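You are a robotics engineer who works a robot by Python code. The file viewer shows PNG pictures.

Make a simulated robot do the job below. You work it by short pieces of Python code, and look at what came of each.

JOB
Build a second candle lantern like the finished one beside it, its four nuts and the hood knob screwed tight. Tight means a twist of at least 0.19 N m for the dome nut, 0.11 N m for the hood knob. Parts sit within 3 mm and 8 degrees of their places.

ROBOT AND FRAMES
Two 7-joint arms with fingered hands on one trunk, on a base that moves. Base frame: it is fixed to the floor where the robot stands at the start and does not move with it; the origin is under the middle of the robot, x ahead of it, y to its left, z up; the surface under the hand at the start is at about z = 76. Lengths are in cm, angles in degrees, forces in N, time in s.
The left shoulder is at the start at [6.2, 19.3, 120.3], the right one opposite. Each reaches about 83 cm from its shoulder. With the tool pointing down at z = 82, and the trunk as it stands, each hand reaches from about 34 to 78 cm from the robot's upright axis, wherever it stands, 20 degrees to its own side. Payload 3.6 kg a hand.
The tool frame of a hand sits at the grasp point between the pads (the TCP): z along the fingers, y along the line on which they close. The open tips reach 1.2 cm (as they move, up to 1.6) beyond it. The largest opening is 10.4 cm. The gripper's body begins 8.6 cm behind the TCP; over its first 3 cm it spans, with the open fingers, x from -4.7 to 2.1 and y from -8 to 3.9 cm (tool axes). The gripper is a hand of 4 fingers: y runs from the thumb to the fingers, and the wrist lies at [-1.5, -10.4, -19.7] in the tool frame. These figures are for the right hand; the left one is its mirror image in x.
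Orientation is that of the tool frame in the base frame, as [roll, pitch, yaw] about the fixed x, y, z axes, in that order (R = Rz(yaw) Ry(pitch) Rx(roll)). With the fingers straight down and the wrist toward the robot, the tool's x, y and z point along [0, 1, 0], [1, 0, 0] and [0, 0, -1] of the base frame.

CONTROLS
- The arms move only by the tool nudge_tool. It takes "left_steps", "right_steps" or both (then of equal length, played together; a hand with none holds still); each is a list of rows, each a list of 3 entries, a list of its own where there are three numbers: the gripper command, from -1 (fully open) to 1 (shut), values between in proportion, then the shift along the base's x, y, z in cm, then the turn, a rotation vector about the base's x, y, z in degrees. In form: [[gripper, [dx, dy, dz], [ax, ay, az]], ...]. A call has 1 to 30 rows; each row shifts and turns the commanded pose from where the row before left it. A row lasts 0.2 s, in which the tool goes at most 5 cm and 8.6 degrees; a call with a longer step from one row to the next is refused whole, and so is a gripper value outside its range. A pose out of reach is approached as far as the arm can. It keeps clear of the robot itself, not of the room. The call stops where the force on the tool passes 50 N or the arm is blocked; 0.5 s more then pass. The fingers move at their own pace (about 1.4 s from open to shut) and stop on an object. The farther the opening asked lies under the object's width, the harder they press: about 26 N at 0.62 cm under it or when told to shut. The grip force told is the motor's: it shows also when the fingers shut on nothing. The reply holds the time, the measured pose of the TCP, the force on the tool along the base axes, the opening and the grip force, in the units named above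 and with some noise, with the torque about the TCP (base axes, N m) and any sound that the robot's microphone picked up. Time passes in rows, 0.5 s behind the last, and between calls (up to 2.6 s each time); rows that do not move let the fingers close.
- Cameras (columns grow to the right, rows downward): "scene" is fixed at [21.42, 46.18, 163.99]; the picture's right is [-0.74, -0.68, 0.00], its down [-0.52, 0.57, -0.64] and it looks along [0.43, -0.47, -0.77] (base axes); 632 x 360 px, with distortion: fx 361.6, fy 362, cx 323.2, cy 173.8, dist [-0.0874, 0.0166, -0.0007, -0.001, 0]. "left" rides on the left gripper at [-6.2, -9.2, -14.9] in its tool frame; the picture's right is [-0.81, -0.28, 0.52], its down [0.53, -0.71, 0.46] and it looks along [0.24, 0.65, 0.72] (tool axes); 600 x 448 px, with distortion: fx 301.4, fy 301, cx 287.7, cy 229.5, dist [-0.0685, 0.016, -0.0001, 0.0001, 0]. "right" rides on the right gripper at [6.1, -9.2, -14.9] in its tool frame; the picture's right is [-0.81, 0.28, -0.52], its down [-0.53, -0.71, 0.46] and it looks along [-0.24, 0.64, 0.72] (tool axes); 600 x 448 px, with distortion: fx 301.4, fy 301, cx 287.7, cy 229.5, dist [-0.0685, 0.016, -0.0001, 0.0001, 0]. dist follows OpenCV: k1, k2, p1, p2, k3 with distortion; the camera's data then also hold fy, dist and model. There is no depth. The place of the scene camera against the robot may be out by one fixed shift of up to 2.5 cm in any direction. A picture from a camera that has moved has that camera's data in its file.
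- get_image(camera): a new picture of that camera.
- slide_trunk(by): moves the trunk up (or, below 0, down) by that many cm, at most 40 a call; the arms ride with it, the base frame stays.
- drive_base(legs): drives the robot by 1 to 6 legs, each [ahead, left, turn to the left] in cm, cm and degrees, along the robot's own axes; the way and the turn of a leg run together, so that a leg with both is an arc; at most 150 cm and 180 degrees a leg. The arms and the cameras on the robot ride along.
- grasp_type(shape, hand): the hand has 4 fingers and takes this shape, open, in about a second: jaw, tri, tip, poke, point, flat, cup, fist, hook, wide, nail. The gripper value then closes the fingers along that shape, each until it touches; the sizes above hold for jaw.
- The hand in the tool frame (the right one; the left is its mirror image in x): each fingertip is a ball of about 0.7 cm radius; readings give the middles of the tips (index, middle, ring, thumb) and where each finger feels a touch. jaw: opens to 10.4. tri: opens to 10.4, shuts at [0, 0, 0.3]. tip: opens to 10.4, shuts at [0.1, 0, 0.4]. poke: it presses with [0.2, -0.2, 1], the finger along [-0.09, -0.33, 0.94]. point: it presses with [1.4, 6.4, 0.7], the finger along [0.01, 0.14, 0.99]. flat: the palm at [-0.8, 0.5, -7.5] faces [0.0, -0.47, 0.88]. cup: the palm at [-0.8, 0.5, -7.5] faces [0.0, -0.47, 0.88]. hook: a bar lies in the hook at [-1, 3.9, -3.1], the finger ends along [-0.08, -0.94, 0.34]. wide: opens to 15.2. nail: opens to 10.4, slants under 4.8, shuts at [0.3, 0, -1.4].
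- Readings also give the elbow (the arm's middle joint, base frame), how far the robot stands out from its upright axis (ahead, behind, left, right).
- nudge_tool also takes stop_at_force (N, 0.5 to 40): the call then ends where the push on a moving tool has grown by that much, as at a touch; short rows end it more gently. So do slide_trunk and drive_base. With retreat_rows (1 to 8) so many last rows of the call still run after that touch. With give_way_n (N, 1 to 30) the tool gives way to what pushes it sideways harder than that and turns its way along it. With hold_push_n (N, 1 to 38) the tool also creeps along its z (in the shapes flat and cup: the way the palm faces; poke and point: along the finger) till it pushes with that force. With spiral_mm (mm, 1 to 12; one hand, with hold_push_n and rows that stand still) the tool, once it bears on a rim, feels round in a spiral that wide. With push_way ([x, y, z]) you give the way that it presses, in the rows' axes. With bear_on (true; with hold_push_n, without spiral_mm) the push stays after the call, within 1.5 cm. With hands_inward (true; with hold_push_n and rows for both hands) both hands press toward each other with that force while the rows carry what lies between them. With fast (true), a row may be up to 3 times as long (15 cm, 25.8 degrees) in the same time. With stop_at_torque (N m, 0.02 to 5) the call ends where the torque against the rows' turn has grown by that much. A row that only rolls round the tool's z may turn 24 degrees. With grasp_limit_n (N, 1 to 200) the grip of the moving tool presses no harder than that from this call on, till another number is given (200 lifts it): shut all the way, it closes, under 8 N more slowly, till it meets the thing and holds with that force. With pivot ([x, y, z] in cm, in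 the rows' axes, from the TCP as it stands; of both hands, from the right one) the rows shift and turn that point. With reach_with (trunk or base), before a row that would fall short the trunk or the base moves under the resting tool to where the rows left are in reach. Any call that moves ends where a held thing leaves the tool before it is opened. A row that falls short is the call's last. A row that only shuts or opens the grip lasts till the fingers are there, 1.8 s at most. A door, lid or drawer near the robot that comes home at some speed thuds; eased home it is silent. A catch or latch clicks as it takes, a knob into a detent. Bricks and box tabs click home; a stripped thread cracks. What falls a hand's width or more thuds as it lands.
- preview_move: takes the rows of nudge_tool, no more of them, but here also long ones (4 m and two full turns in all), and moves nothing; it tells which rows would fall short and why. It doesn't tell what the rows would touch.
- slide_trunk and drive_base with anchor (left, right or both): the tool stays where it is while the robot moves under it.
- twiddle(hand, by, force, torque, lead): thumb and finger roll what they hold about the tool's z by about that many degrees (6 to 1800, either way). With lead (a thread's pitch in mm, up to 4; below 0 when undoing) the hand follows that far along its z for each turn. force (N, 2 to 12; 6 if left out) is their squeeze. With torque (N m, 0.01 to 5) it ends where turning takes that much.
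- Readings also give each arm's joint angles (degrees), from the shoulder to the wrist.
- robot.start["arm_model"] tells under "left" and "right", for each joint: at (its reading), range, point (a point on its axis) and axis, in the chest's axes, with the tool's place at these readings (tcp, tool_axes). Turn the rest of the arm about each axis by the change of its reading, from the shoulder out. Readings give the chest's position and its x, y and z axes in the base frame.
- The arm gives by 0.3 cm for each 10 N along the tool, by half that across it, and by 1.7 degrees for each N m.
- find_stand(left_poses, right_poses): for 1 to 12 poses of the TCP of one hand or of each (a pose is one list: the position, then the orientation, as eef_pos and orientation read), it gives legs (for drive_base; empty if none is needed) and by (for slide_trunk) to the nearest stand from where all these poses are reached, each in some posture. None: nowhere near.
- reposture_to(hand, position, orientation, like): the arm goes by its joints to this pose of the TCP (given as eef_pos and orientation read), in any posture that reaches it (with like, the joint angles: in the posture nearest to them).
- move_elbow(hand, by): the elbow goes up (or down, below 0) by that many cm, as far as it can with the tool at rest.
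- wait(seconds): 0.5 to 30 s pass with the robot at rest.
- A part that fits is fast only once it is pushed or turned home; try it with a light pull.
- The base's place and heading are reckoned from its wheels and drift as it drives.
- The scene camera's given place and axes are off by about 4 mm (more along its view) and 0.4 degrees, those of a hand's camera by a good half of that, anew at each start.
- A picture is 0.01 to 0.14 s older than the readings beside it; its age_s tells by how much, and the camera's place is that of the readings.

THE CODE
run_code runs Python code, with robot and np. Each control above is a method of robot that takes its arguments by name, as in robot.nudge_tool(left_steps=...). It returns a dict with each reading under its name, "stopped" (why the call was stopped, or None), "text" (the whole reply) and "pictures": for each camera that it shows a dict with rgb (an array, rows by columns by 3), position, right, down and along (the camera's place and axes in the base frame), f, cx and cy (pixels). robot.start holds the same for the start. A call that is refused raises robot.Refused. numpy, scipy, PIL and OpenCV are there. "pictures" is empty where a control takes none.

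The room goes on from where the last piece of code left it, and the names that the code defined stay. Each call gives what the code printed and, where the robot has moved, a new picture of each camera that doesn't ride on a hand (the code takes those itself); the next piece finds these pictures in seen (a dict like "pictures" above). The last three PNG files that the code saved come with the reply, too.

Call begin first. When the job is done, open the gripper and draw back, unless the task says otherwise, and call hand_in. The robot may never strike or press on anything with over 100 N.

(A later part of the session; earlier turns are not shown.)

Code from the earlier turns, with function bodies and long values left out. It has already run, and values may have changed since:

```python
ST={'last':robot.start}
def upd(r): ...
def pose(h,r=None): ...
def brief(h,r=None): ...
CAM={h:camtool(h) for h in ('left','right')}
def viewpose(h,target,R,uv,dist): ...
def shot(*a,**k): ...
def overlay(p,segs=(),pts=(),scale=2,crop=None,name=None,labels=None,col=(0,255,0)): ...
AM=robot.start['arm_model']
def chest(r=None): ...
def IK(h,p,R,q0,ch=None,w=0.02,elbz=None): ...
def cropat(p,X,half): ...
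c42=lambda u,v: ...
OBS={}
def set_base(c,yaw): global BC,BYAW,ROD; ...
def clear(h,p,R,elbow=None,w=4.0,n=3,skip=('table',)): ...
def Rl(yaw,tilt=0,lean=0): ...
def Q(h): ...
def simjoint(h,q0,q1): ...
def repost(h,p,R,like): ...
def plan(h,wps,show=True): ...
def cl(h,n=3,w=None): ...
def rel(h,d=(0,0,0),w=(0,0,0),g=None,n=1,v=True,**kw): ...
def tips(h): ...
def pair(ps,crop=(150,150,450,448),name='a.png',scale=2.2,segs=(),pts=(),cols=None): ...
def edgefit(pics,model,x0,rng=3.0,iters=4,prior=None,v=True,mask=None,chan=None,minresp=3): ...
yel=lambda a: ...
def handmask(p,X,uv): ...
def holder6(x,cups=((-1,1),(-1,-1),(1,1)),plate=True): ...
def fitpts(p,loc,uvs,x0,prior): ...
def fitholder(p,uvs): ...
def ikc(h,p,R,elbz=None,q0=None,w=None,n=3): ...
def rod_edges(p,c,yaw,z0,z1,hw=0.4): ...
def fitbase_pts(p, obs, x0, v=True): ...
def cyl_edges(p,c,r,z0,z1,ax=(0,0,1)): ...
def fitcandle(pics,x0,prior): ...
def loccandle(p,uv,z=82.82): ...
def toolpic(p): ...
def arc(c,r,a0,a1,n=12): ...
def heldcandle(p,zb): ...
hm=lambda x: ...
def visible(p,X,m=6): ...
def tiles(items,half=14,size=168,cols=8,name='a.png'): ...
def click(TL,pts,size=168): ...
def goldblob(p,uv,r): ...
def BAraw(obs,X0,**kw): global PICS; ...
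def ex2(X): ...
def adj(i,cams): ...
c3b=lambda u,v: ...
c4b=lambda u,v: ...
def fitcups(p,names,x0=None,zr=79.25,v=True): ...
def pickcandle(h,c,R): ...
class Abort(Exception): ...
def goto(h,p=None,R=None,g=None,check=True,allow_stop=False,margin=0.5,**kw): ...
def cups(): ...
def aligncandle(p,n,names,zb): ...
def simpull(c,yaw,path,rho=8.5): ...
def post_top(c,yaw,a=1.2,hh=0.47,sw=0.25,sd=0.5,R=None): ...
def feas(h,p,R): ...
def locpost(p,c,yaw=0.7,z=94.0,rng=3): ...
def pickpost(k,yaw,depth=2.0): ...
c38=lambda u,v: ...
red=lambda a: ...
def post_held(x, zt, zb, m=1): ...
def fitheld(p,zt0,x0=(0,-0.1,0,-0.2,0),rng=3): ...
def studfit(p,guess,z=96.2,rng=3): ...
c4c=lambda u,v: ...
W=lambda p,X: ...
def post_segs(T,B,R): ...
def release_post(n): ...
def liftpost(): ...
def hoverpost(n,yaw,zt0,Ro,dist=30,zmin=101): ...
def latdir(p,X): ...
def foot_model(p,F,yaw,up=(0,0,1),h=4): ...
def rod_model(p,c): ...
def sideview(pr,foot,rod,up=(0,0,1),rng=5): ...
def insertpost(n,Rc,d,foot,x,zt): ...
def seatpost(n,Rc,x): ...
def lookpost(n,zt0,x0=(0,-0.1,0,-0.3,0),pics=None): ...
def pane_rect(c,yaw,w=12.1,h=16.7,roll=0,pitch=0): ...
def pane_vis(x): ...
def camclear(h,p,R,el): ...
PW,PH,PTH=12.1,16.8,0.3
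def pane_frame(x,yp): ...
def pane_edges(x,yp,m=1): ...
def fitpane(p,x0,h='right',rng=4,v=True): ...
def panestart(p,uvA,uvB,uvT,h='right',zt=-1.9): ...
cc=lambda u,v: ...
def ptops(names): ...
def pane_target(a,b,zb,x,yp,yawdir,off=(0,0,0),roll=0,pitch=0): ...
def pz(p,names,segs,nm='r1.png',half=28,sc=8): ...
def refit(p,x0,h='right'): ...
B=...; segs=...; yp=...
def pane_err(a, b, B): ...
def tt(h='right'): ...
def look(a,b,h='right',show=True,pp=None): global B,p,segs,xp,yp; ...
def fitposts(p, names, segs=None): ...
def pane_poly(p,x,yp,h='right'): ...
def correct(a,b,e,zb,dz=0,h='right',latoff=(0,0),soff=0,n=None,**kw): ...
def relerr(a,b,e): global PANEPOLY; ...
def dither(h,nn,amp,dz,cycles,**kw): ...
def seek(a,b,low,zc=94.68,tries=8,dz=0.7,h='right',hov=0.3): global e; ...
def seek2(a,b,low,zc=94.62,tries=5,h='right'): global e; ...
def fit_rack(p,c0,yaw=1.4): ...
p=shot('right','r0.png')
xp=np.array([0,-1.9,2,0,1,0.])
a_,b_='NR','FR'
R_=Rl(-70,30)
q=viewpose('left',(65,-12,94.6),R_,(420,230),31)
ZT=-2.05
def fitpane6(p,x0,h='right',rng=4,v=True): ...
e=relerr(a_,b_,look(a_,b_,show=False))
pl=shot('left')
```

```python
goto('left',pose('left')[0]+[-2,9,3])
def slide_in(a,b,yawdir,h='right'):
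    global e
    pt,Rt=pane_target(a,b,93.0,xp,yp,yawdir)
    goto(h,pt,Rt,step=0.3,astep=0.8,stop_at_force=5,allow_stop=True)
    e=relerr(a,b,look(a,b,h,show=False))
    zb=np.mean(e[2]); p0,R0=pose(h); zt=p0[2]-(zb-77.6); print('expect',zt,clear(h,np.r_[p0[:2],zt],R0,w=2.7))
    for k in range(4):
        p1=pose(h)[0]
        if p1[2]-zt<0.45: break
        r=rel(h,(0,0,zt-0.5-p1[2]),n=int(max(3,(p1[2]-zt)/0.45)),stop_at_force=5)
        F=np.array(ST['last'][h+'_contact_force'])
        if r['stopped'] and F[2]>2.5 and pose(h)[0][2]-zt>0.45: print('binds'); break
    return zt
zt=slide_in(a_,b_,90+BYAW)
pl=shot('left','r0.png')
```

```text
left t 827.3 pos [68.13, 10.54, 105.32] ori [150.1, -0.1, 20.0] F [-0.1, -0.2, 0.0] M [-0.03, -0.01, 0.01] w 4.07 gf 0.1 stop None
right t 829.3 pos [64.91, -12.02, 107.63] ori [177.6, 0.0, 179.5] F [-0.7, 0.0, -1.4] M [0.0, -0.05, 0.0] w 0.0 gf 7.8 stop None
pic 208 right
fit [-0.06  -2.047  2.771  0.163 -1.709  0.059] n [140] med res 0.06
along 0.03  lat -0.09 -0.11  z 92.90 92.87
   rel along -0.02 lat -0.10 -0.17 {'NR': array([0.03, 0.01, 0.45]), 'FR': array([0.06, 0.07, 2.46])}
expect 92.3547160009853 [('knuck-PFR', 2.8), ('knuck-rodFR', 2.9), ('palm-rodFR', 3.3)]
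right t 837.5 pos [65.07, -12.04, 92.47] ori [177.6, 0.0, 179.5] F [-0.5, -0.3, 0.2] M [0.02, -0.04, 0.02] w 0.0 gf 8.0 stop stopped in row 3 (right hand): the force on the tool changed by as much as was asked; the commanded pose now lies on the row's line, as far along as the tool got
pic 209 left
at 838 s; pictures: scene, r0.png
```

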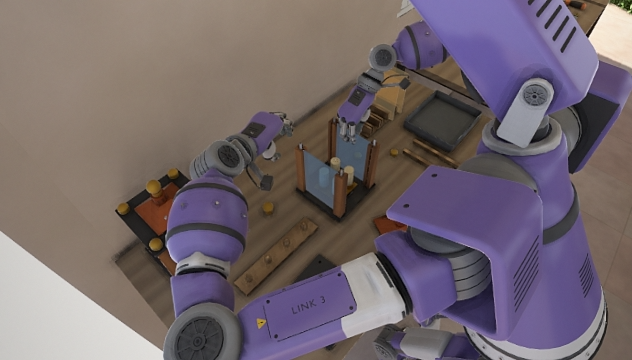

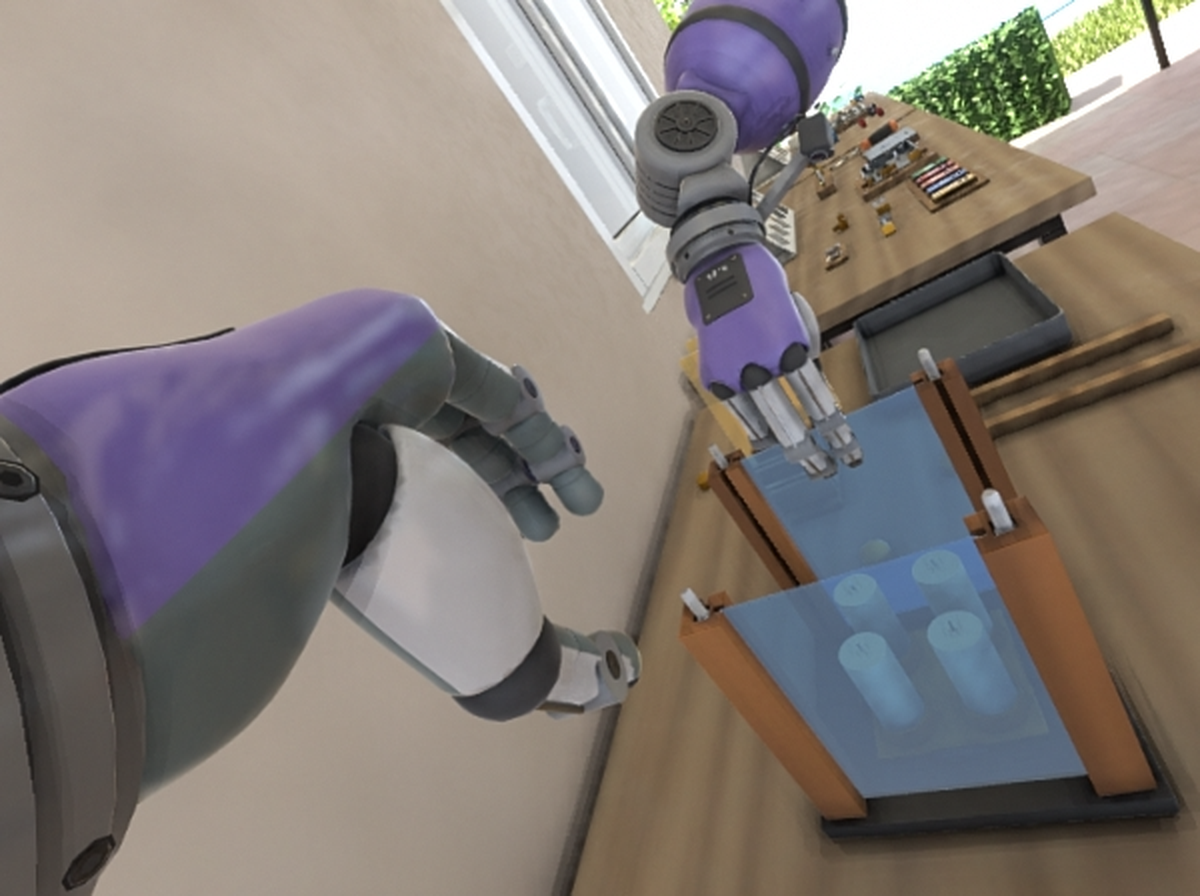

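```python
rel('right',g=0.45,n=3)
rel('right',(0,0,12),n=6,stop_at_force=6)
OBS['paneR']=(np.array([58.5,-12.5,76]),np.array([71.5,-11.6,94.5]))
Ra=Rl(BYAW); R9=Rl(89)
cb=(ROD['FL']+ROD['FR'])/2; cf=(ROD['NL']+ROD['NR'])/2
for y,c in ((-41,cb),(-46.2,cf)):
    plan('right',[((75.5,y,104),R9),((75.5,y,91.5),R9),((75.5,y,113),R9),((72,-25,113),Rl(45)),((c[0],c[1],113),Ra),((c[0],c[1],92.4),Ra)])
```

```text
right t 839.9 pos [65.07, -12.05, 92.44] ori [177.6, 0.0, 179.5] F [-1.0, -0.5, 1.2] M [0.03, -0.03, 0.0] w 2.67 gf 0.0 stop None
right t 845.1 pos [64.89, -11.96, 104.55] ori [177.6, 0.0, 179.4] F [-0.8, 0.2, 0.3] M [0.03, 0.01, 0.03] w 2.67 gf 0.1 stop None
right hand would fall short: row 1, 2, 3 (row 1: the arm is stretched; short by 0.6 cm and 0.0 degrees; another posture of the arm reaches the last pose; with reach_with the robot looks for a place from which the rows are in reach)
right hand would fall short: row 1, 2, 3, 4 (row 1: the arm is stretched; short by 4.2 cm and 0.0 degrees; another posture of the arm reaches the last pose; with reach_with the robot looks for a place from which the rows are in reach)
at 845 s; pictures: scene
```

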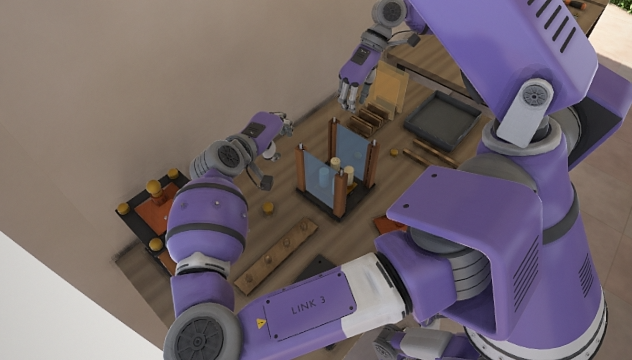

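```python
cp,cR=chest()
print(AM['right']['range'])
def chk(h,p,R,ch,q0=None,elbz=None):
    q0=Q(h) if q0 is None else q0
    q,e1,e2,el=IK(h,np.array(p,float),R,q0,ch=ch,w=0.005,elbz=elbz)
    print('  ',np.round(p),np.round(q).astype(int),'err',round(e1,2),round(e2,1),'el',np.round(el),'cam',camclear(h,np.array(p,float),R,el)); return q
for dy,dz in ((-9,0),(-9,6)):
    ch=(cp+[0,dy,dz],cR); print(dy,dz); q=None
    for p_,R_ in [((75.5,-46.2,100),R9),((75.5,-46.2,91.5),R9),((75.5,-46.2,113),R9),((72,-25,113),Rl(45)),((71.5,-5,112),Ra),((71.5,-5,92.4),Ra),((58,-5,112),Ra),((58,-5,92.4),Ra),((58,-5,112),Rl(BYAW,0,15))]:
        q=chk('right',p_,R_,ch,q)
```

```text
[[-66.0, 170.0], [-23.0, 147.0], [-147.0, 147.0], [2.0, 144.0], [-164.0, 164.0], [-115.0, 115.0], [-172.0, 172.0]]
-9 0
   [ 76. -46. 100.] [112  47 -95  38 130 -92 -99] err 0.0 0.0 el [ 49. -49. 121.] cam (7.3, 5.3)
   [ 76. -46.  92.] [ 102   42  -94   29  132  -88 -108] err 0.0 0.0 el [ 50. -47. 117.] cam (6.4, 6.4)
   [ 76. -46. 113.] [ 126   43  -95   30  129 -106  -94] err 0.0 0.0 el [ 50. -47. 128.] cam (8.3, 3.6)
   [ 72 -25 113] [130  56 -92 104 100 -62   3] err 0.0 0.0 el [ 45. -53. 128.] cam (0.1, 9.1)
   [ 72.  -5. 112.] [134  17 -96 102  72 -82  85] err 0.0 0.0 el [ 54. -35. 133.] cam (-7.8, 4.6)
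   [72. -5. 92.] [ 114   15 -109  101   48  -72   98] err 0.0 0.0 el [ 57. -34. 122.] cam (-8.8, 2.1)
   [ 58  -5 112] [137  17 -90 127  77 -94 108] err 0.0 0.0 el [ 54. -35. 134.] cam (-7.6, 4.8)
   [58. -5. 92.] [ 115   12 -113  127   45  -88  121] err 0.0 0.0 el [ 57. -32. 122.] cam (-8.1, 4.1)
   [ 58  -5 112] [131  28 -87 134  70 -85 113] err 0.0 0.0 el [ 53. -40. 131.] cam (-8.3, 3.6)
-9 6
   [ 76. -46. 100.] [ 105   45  -94   34  131  -88 -104] err 0.0 0.0 el [ 50. -48. 125.] cam (6.7, 6.1)
   [ 76. -46.  92.] [  95   33  -92   11  132  -88 -118] err 0.28 1.0 el [ 52. -43. 119.] cam (5.6, 7.1)
   [ 76. -46. 113.] [119  47 -93  37 128 -99 -94] err 0.0 0.0 el [ 49. -49. 130.] cam (8.0, 4.3)
   [ 72 -25 113] [118  58 -88 107  92 -58   4] err 0.0 0.0 el [ 45. -53. 130.] cam (-0.4, 9.0)
   [ 72.  -5. 112.] [120  18 -91 104  59 -86  86] err 0.0 0.0 el [ 56. -35. 132.] cam (-7.6, 4.9)
   [72. -5. 92.] [ 100   15 -104   96   37  -73   94] err 0.0 0.0 el [ 56. -34. 121.] cam (-8.7, 2.4)
   [ 58  -5 112] [ 120   17  -88  130   63 -102  108] err 0.0 0.0 el [ 56. -34. 132.] cam (-7.0, 5.7)
   [58. -5. 92.] [ 101   14 -112  121   32  -91  115] err 0.0 0.0 el [ 56. -33. 120.] cam (-8.1, 4.1)
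   [ 58  -5 112] [116  27 -87 137  56 -90 113] err 0.0 0.0 el [ 55. -40. 130.] cam (-8.0, 4.1)
at 845 s; pictures: none, as the robot has not moved
```

```python
goto('left',pose('left')[0]+[-6,12,2])
r=upd(robot.drive_base(legs=[[0,-12,0]])); print(r['stopped'],r['robot x, y, heading'],r['chest position']); brief('left'); brief('right')
p=shot('right'); overlay(p,ptops(['NL','FL','FR','NR']),name='r0.png')
pl=shot('left'); overlay(pl,ptops(['NL','FL','FR','NR']),name='r1.png')
PANEPOLY=None
print(fitposts(p,['NL','FL','FR','NR']))
```

```text
left t 846.9 pos [61.71, 22.58, 107.46] ori [150.0, -0.2, 20.1] F [0.2, 0.1, 0.3] M [0.04, 0.01, -0.01] w 4.07 gf 0.0 stop None
None [19.99, -12.03, 0.1] [23.75, -11.91, 122.82]
left t 848.7 pos [61.82, 10.69, 107.37] ori [150.0, -0.1, 20.0] F [0.0, 0.1, -0.2] M [0.02, 0.03, 0.0] w 4.07 gf 0.0 stop None
right t 848.7 pos [64.7, -23.79, 104.4] ori [177.7, -0.1, 179.6] F [0.2, 0.6, 0.2] M [-0.07, -0.02, -0.01] w 2.67 gf 0.0 stop None
pic 210 right
pic 211 left
{'NL': array([-0.08, -0.26,  4.13]), 'FL': array([ 0.11, -0.22, -0.45]), 'FR': array([ 0.02, -0.29, -0.08]), 'NR': array([-0.05, -0.01, -0.03])}
at 850 s; pictures: scene, r0.png, r1.png
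```

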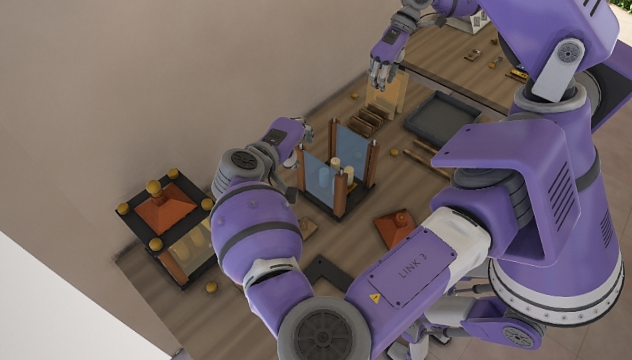

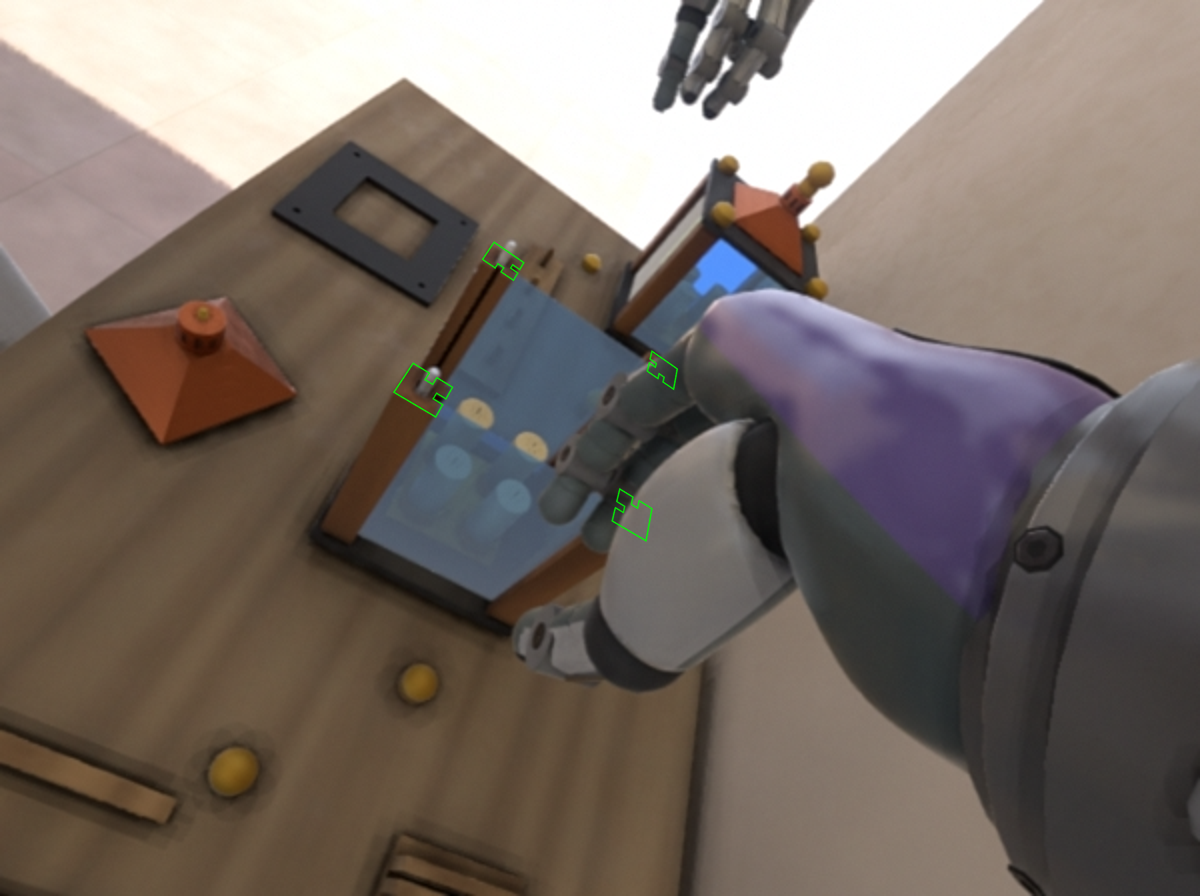

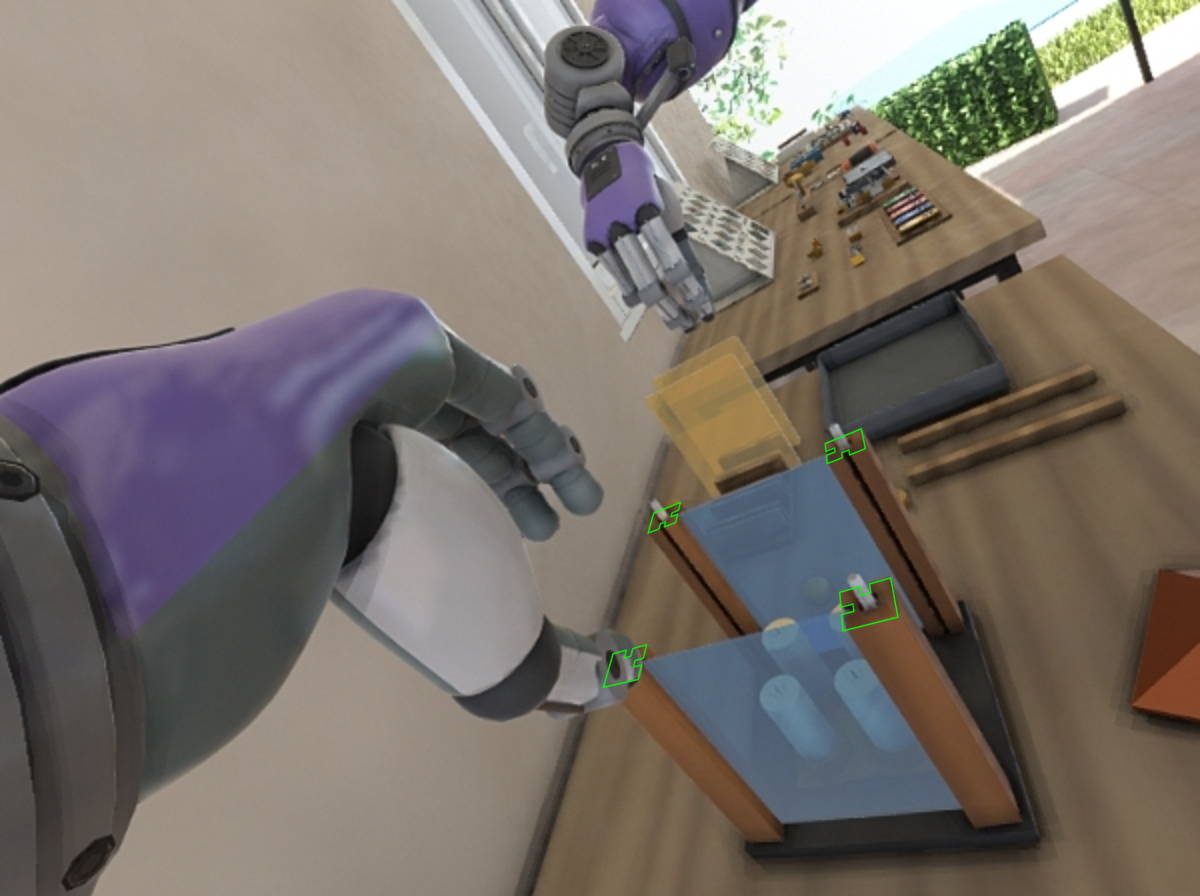

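```python
R9=Rl(89)
goto('right',(75.5,-42,104),R9)
goto('right',(75.5,-42,99.8),R9)
print(camclear('right',*pose('right'),np.array(ST['last']['right_elbow'])))
p=shot('right')
c,sg_=fit_rack(p,(75.4,-41.0),yaw=-1.4); print(c)
overlay(p,sg_,name='r0.png');
```

```text
right t 851.9 pos [75.48, -42.01, 104.08] ori [179.9, -0.1, 179.1] F [-0.1, 0.6, 0.2] M [0.01, 0.05, -0.03] w 2.67 gf 0.0 stop None
right t 853.2 pos [75.52, -41.89, 99.74] ori [-179.7, 0.1, 178.7] F [0.3, -0.3, 0.0] M [0.04, 0.02, 0.0] w 2.67 gf 0.1 stop None
(7.1, 5.6)
pic 212 right
fit [ 0.227 -0.034  0.253 -0.632] n [105] med res 0.1
[ 75.63 -41.03]
at 854 s; pictures: scene, r0.png
```

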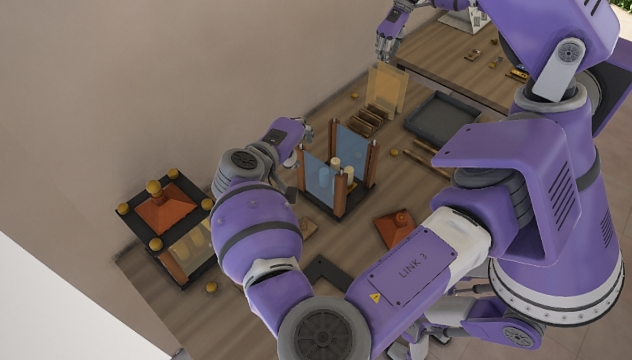

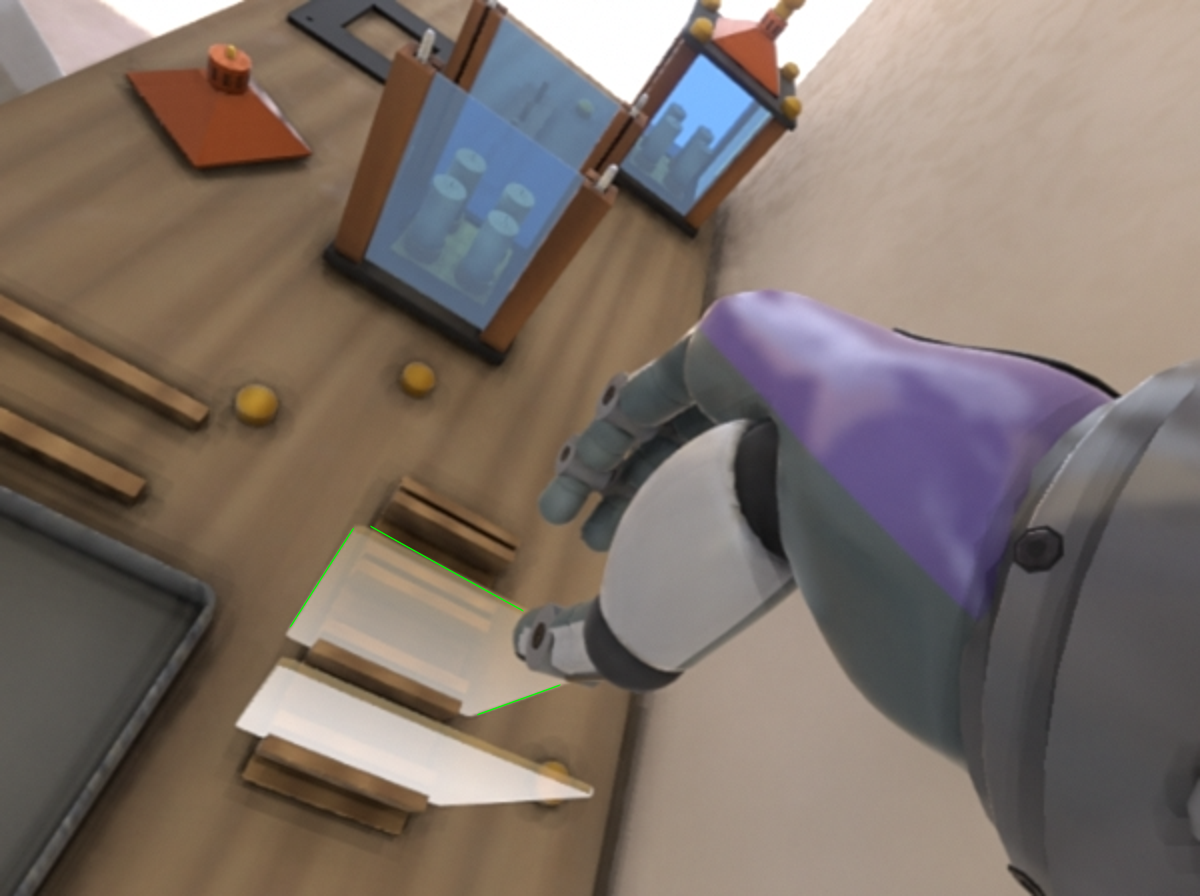

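```python
OBS['panes']=(np.array([69,-47.5,76.]),np.array([82,-46.0,93.8]))
def pick_pane(c,R9):
    global xp
    goto('right',(c[0],c[1]+0.05,96),R9)
    goto('right',(c[0],c[1]+0.05,91.55),R9,step=1,stop_at_force=4,fine=1,margin=0.2)
    rel('right',g=1,n=1,grasp_limit_n=8); rel('right',n=4); tips('right')
    r=rel('right',(0,0,5),n=8,stop_at_force=6)
    assert not r['stopped']
    xp=np.array([0,-2.05,2,0,0,0.]); look('FR','FL',show=False)
pick_pane(c,R9)
goto('left',pose('left')[0]+[-2,6,0])
goto('right',(75.5,-39,113),R9,step=2)
goto('right',(73,-25,113),Rl(45),step=2,astep=4)
goto('right',(cb[0],cb[1],113),Ra,step=2,astep=4)
a_,b_='FR','FL'
e=look(a_,b_,show=False)
overlay(p,segs+ptops(['NL','FL','FR','NR']),scale=2,name='r0.png');
```

```text
right t 854.8 pos [75.65, -41.02, 96.03] ori [180.0, -0.2, 179.1] F [0.1, -0.2, -0.2] M [0.0, 0.01, -0.02] w 2.67 gf 0.1 stop None
right t 858.5 pos [75.51, -41.09, 91.54] ori [-179.7, 0.1, 178.9] F [-0.5, 0.4, -0.2] M [0.02, 0.01, -0.02] w 2.67 gf 0.0 stop None
right t 861.0 pos [75.52, -41.1, 91.57] ori [-179.7, 0.1, 179.0] F [0.5, 0.4, -0.8] M [-0.02, -0.01, 0.01] w 0.19 gf 8.4 stop None
right t 861.8 pos [75.51, -41.1, 91.58] ori [-179.7, 0.1, 179.0] F [0.4, -1.0, -0.3] M [-0.02, -0.03, 0.01] w 0.16 gf 7.9 stop None
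  tips [[0.92, 0.62, 0.29], [-0.95, 0.67, 0.37], [-2.5, -0.43, -6.44], [-0.03, -0.84, 0.25]] touch [[0.76, 0.04, 0.34], [-0.9, 0.13, 0.4], None, [0.06, -0.33, 0.23]] sound []
right t 864.6 pos [75.61, -41.16, 96.53] ori [-179.7, 0.1, 178.9] F [-1.5, -0.2, -2.1] M [0.05, -0.01, 0.01] w 0.08 gf 8.0 stop None
pic 213 right
fit [ 0.069 -2.254  1.848 -0.537  5.264 -0.148] n [144] med res 0.05
along -36.72  lat -9.29 2.70  z 82.01 81.84
left t 866.5 pos [59.58, 16.53, 107.51] ori [150.2, -0.2, 20.0] F [0.4, 0.1, -0.3] M [0.01, -0.01, 0.0] w 4.07 gf 0.1 stop None
right t 869.2 pos [75.6, -39.16, 113.05] ori [179.8, -0.2, 179.1] F [0.4, -0.1, -1.5] M [-0.02, -0.02, 0.02] w 0.08 gf 8.3 stop None
right t 872.6 pos [72.93, -24.9, 112.98] ori [-179.9, 0.1, 135.2] F [-0.2, -0.9, -1.8] M [0.0, -0.01, -0.04] w 0.1 gf 7.8 stop None
right t 875.7 pos [71.41, -5.05, 113.01] ori [-179.7, 0.2, 91.5] F [-0.8, -0.9, -1.7] M [0.0, 0.02, -0.02] w 0.06 gf 7.9 stop None
pic 214 right
fit [ 0.04  -2.155  1.72  -0.83   4.841  0.16 ] n [144] med res 0.06
along -0.16  lat 1.08 0.11  z 98.50 98.25
at 876 s; pictures: scene, r0.png
```

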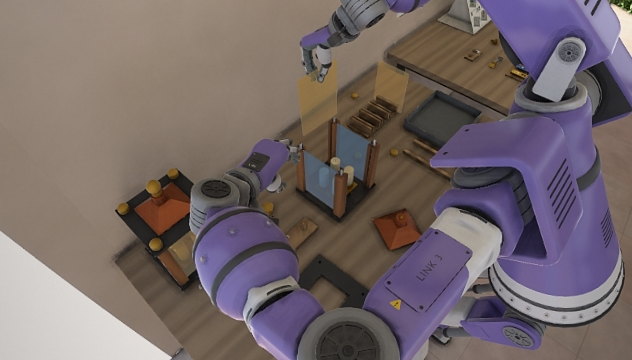

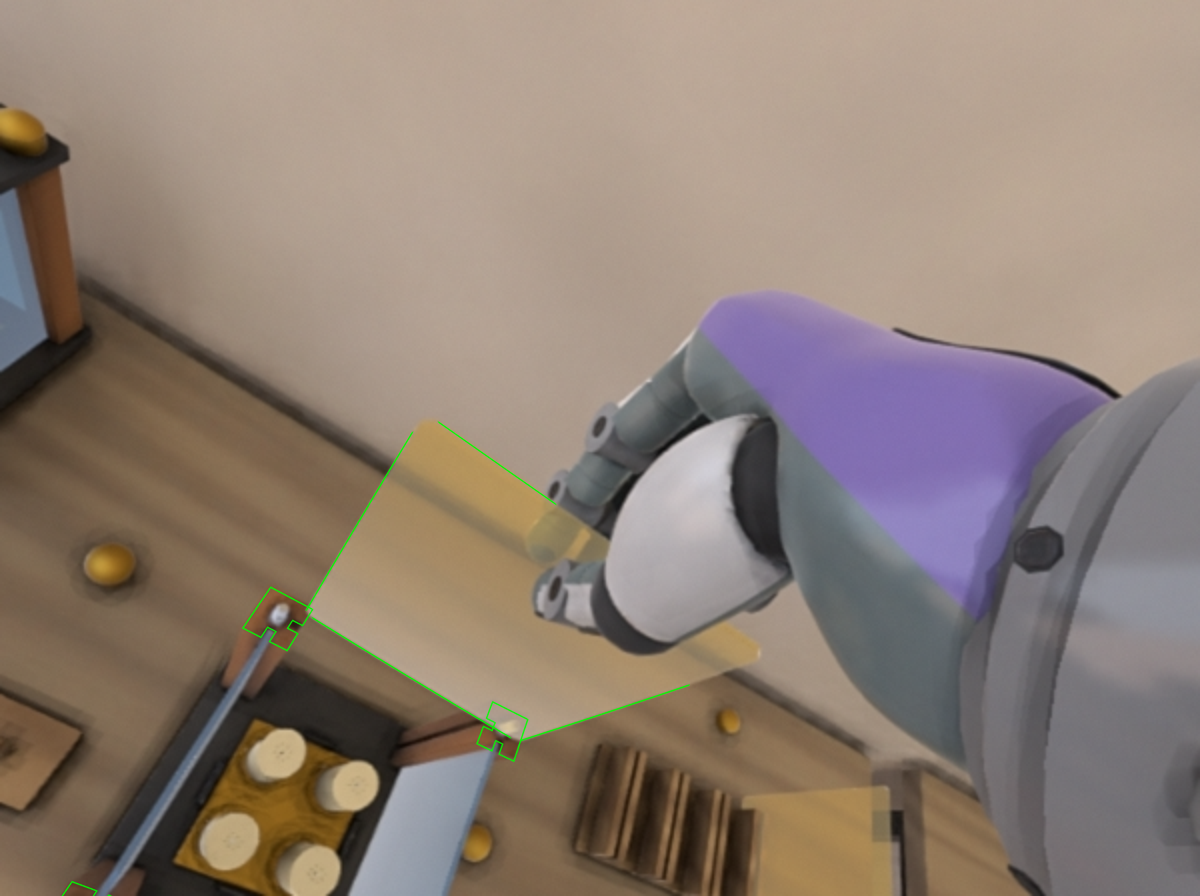

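```python
ZT=-2.0
a_,b_='FL','FR'
e=relerr(a_,b_,pane_err(a_,b_,B))
correct(a_,b_,e,96.7,dz=-0.7)
e=relerr(a_,b_,look(a_,b_,show=False))
correct(a_,b_,e,95.35,dz=-0.7)
e=relerr(a_,b_,look(a_,b_,show=False))
ok=seek(a_,b_,1,tries=4); print(ok); pz(p,[a_,b_],segs); brief('right')
pl=shot('left')
overlay(pl,ptops(['FL','FR']),scale=6,crop=cropat(pl,(71.5,-5,95),80),name='r2.png');
```

```text
along 0.16  lat -0.11 -1.08  z 98.25 98.50
   rel along 0.19 lat -0.19 -1.21 {'FL': array([0.08, 0.05, 0.47]), 'FR': array([ 0.13,  0.01, -0.59])}
move [ 0.75 -0.91 -1.7 ] [4.51 0.1  4.82]
right t 878.3 pos [72.16, -6.06, 111.36] ori [-179.9, -4.5, 96.0] F [-0.7, 0.1, -0.6] M [-0.01, -0.03, 0.0] w 0.13 gf 7.6 stop None
pic 215 right
fit [ 0.027 -2.191  2.932 -2.103  5.494  0.115] n [144] med res 0.06
along 0.39  lat -0.13 -0.27  z 96.98 96.53
   rel along 0.35 lat -0.26 -0.46 {'FL': array([ 0.13, -0.03,  0.6 ]), 'FR': array([ 0.2 , -0.05, -0.56])}
move [ 0.37  0.06 -1.42] [1.22 0.03 0.98]
right t 879.7 pos [72.45, -5.79, 109.92] ori [179.8, -5.6, 97.0] F [-0.8, -0.7, -1.2] M [0.01, 0.01, -0.01] w 0.13 gf 8.0 stop None
pic 216 right
fit [-0.187 -2.245  2.474 -2.167  5.392  0.12 ] n [143] med res 0.05
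along 0.05  lat 0.19 0.27  z 95.75 95.07
   rel along 0.00 lat 0.12 0.15 {'FL': array([ 0.08, -0.02, -0.28]), 'FR': array([ 0.13, -0.06,  1.39])}
TAP [-0.13 -0.   -0.  ] False
pic 217 right
fit [ 0.022 -2.373  2.628 -2.08   5.59   0.122] n [143] med res 0.06
along -0.01  lat 0.03 0.07  z 94.99 94.32
   rel along -0.02 lat -0.10 -0.08 {'FL': array([ 0.13,  0.04, -1.02]), 'FR': array([ 0.15, -0.05,  1.01])}
IN
True
right t 882.4 pos [72.29, -5.91, 109.04] ori [179.8, -5.5, 97.0] F [0.3, -0.3, -1.9] M [-0.02, 0.0, 0.01] w 0.13 gf 7.6 stop None
pic 218 left
at 883 s; pictures: scene, r1.png, r2.png
```

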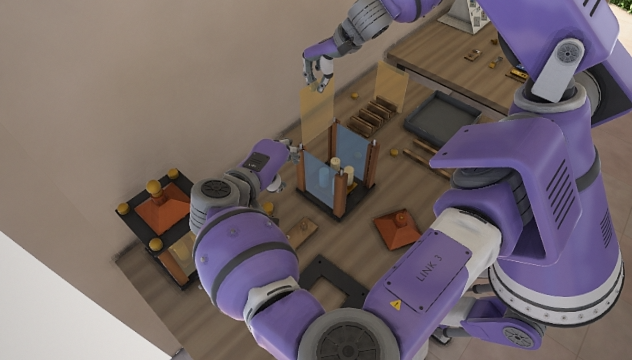

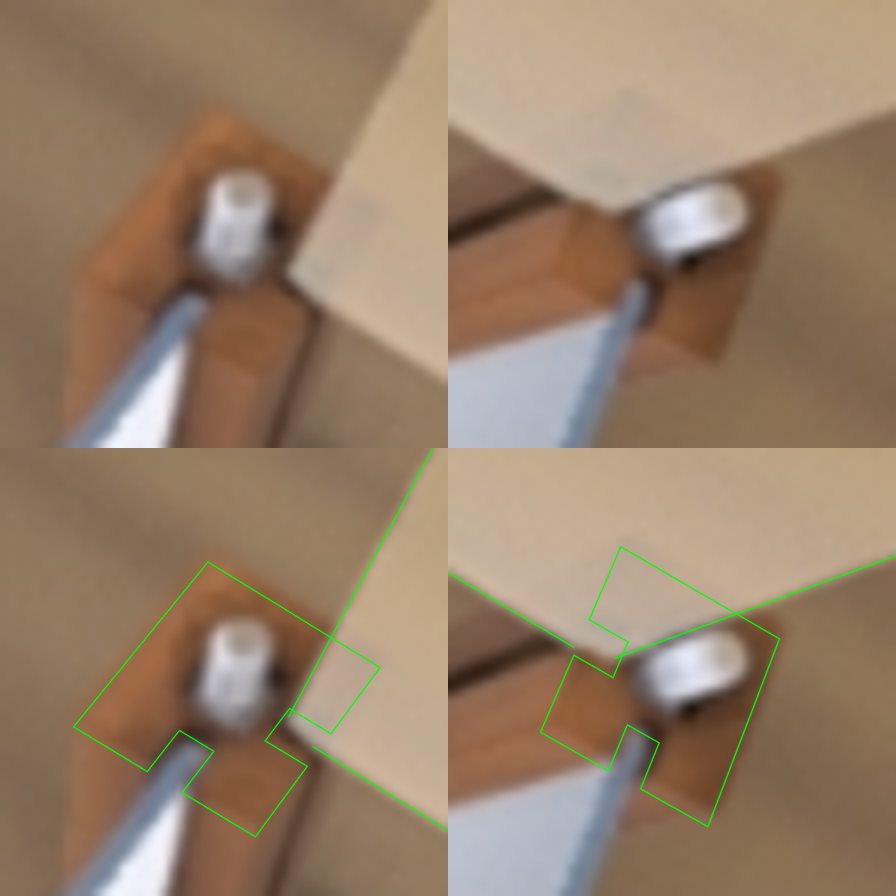

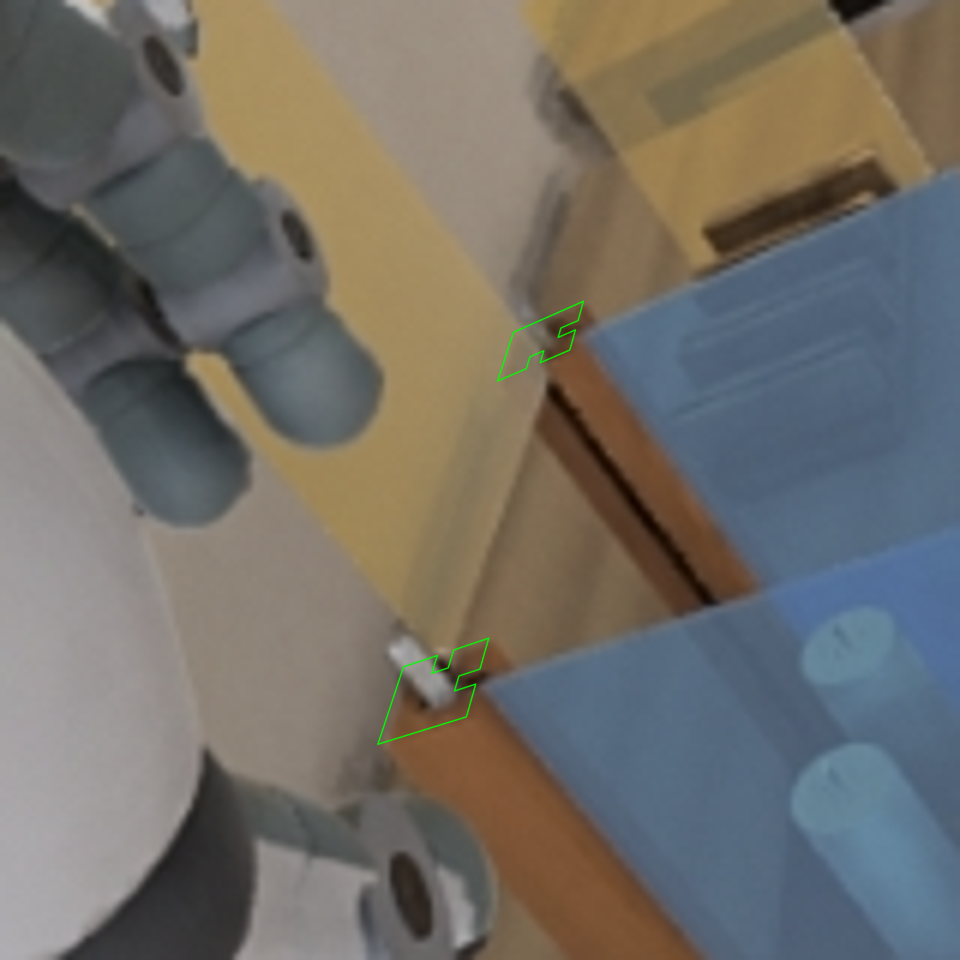

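```python
def fitpane6(p,x0,h='right',rng=4,v=True):
    q=toolpic(p); m=1 if h=='right' else -1
    full=lambda y:np.r_[y[0],ZT,y[1:]]
    def mod(y): x=full(y); return pane_edges(x[:5],x[5]-0.12,m)
    x=full(edgefit([q],mod,np.r_[x0[0],x0[2:]],rng=rng,iters=6,prior=[1,10,6,6,0.15],v=v))
    yp=x[5]-0.12
    R,o=pane_frame(x,yp)
    B=[W(p,o+R@[s*m*PW/2,0,PH]) for s in (1,-1)]
    return x,yp,B,[W(p,e) for e in pane_edges(x,yp,m)]
ZT=-2.08
e=relerr(a_,b_,look(a_,b_,show=False))
ok=seek2(a_,b_,1,tries=3); print(ok); pz(p,[a_,b_],segs); brief('right')
pl=shot('left')
overlay(pl,[],scale=6,crop=cropat(pl,(71.5,-5,95),80),name='r2.png');
```

```text
pic 219 right
fit [ 0.031  3.004 -2.026  6.863  0.248] n [143] med res 0.13
along -0.05  lat 0.18 -0.05  z 94.70 94.04
   rel along -0.07 lat 0.05 -0.19 {'FL': array([ 0.13,  0.03, -0.62]), 'FR': array([ 0.15, -0.06,  0.9 ])}
pic 220 right
fit [ 0.036  2.98  -1.04   5.288  0.256] n [143] med res 0.13
along -0.30  lat 0.01 0.10  z 94.83 93.94
   rel along -0.31 lat -0.10 -0.05 {'FL': array([ 0.11,  0.05, -0.54]), 'FR': array([ 0.15, -0.05,  1.09])}
TAP True
pic 221 right
fit [-0.034  3.281 -0.502  4.649  0.152] n [139] med res 0.05
along -0.34  lat -0.16 0.06  z 94.65 93.63
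   rel along -0.35 lat -0.23 -0.09 {'FL': array([ 0.06,  0.02, -0.61]), 'FR': array([ 0.15, -0.03,  1.13])}
pic 222 right
fit [-0.103  2.531 -1.426  5.681  0.223] n [141] med res 0.07
along 0.00  lat 0.28 0.14  z 94.64 93.81
   rel along -0.01 lat 0.18 -0.00 {'FL': array([ 0.09,  0.03, -0.62]), 'FR': array([ 0.14, -0.06,  1.34])}
pic 223 right
fit [-0.024  2.45  -1.464  5.416  0.125] n [143] med res 0.06
along 0.12  lat 0.04 0.13  z 94.74 93.92
   rel along 0.01 lat -0.03 0.00 {'FL': array([ 0.07, -0.07, -0.81]), 'FR': array([ 0.13, -0.15,  1.58])}
TAP False
pic 224 right
fit [-0.021  2.589 -0.845  4.918  0.024] n [142] med res 0.09
along -0.00  lat -0.05 0.14  z 94.21 93.25
   rel along -0.01 lat -0.05 0.04 {'FL': array([ 0.  , -0.01, -0.1 ]), 'FR': array([0.1 , 0.01, 0.82])}
True
right t 892.8 pos [72.43, -6.21, 108.39] ori [179.8, -5.6, 97.1] F [-0.3, 0.2, -1.8] M [0.02, -0.03, -0.03] w 0.03 gf 7.8 stop None
pic 225 left
at 893 s; pictures: scene, r1.png, r2.png
```

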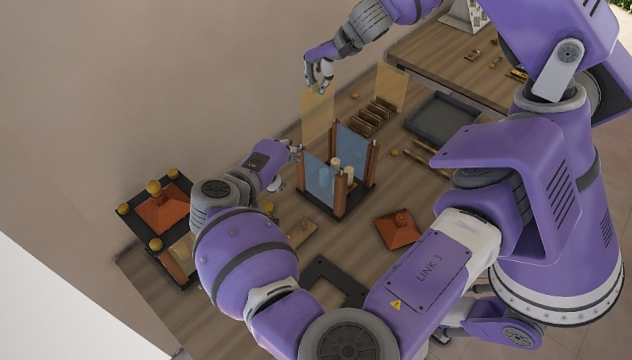

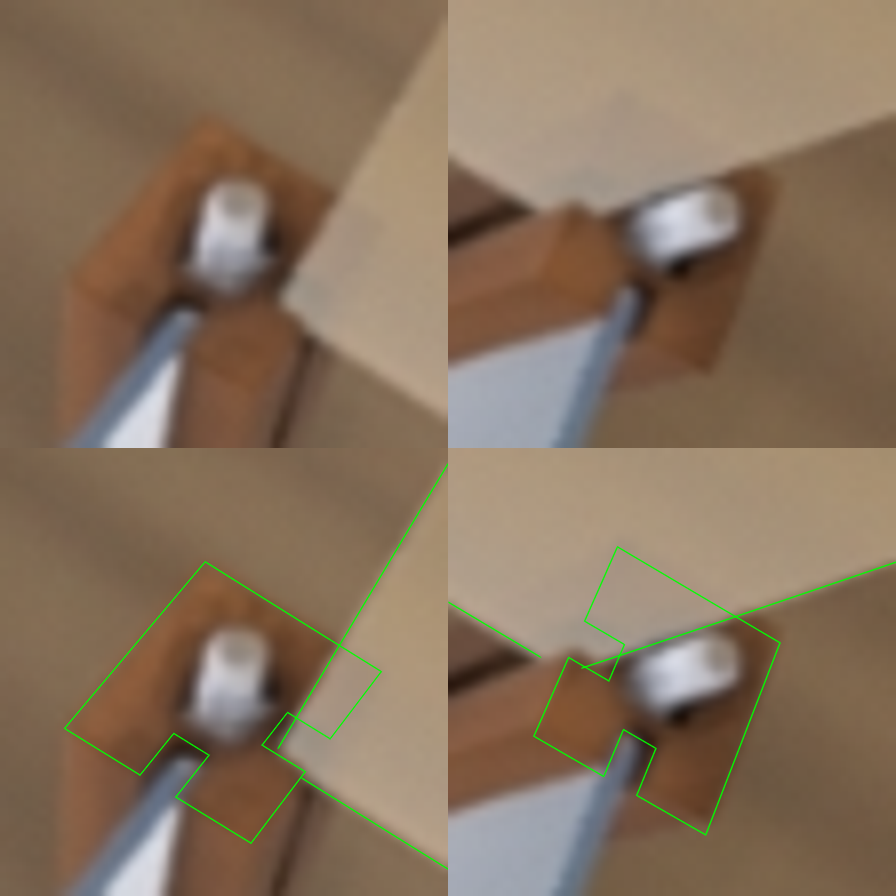

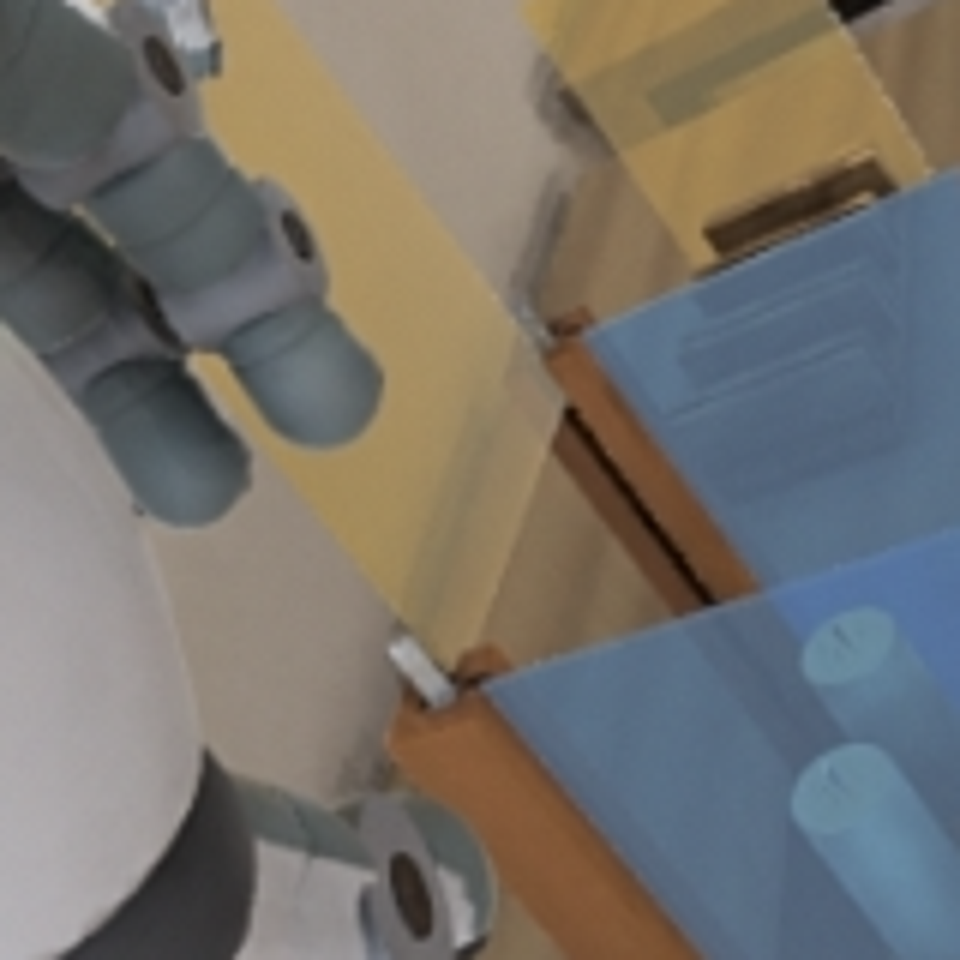

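```python
zt=slide_in(a_,b_,BYAW)
pl=shot('left','r0.png'); p=shot('right','r1.png')
```

```text
right t 895.6 pos [71.56, -5.11, 107.65] ori [177.6, -1.0, 96.1] F [0.1, 0.5, -0.9] M [-0.01, -0.01, -0.01] w 0.03 gf 7.9 stop None
pic 226 right
fit [-0.008  2.319 -1.095  5.647  0.211] n [139] med res 0.13
along 0.03  lat 0.24 0.06  z 92.93 92.94
   rel along -0.02 lat 0.14 -0.08 {'FL': array([ 0.1 , -0.02,  0.61]), 'FR': array([ 0.14, -0.08,  0.78])}
expect 92.31573525133808 [('knuck-PFR', 3.0), ('knuck-rodFR', 3.2), ('palm-rodFR', 3.3)]
right t 904.1 pos [71.49, -4.87, 92.34] ori [177.6, -1.0, 96.1] F [0.1, -0.1, 0.1] M [-0.02, 0.01, 0.02] w 0.02 gf 8.6 stop stopped in row 4 (right hand): the force on the tool changed by as much as was asked; the commanded pose now lies on the row's line, as far along as the tool got
pic 227 left
pic 228 right
at 905 s; pictures: scene, r0.png, r1.png
```

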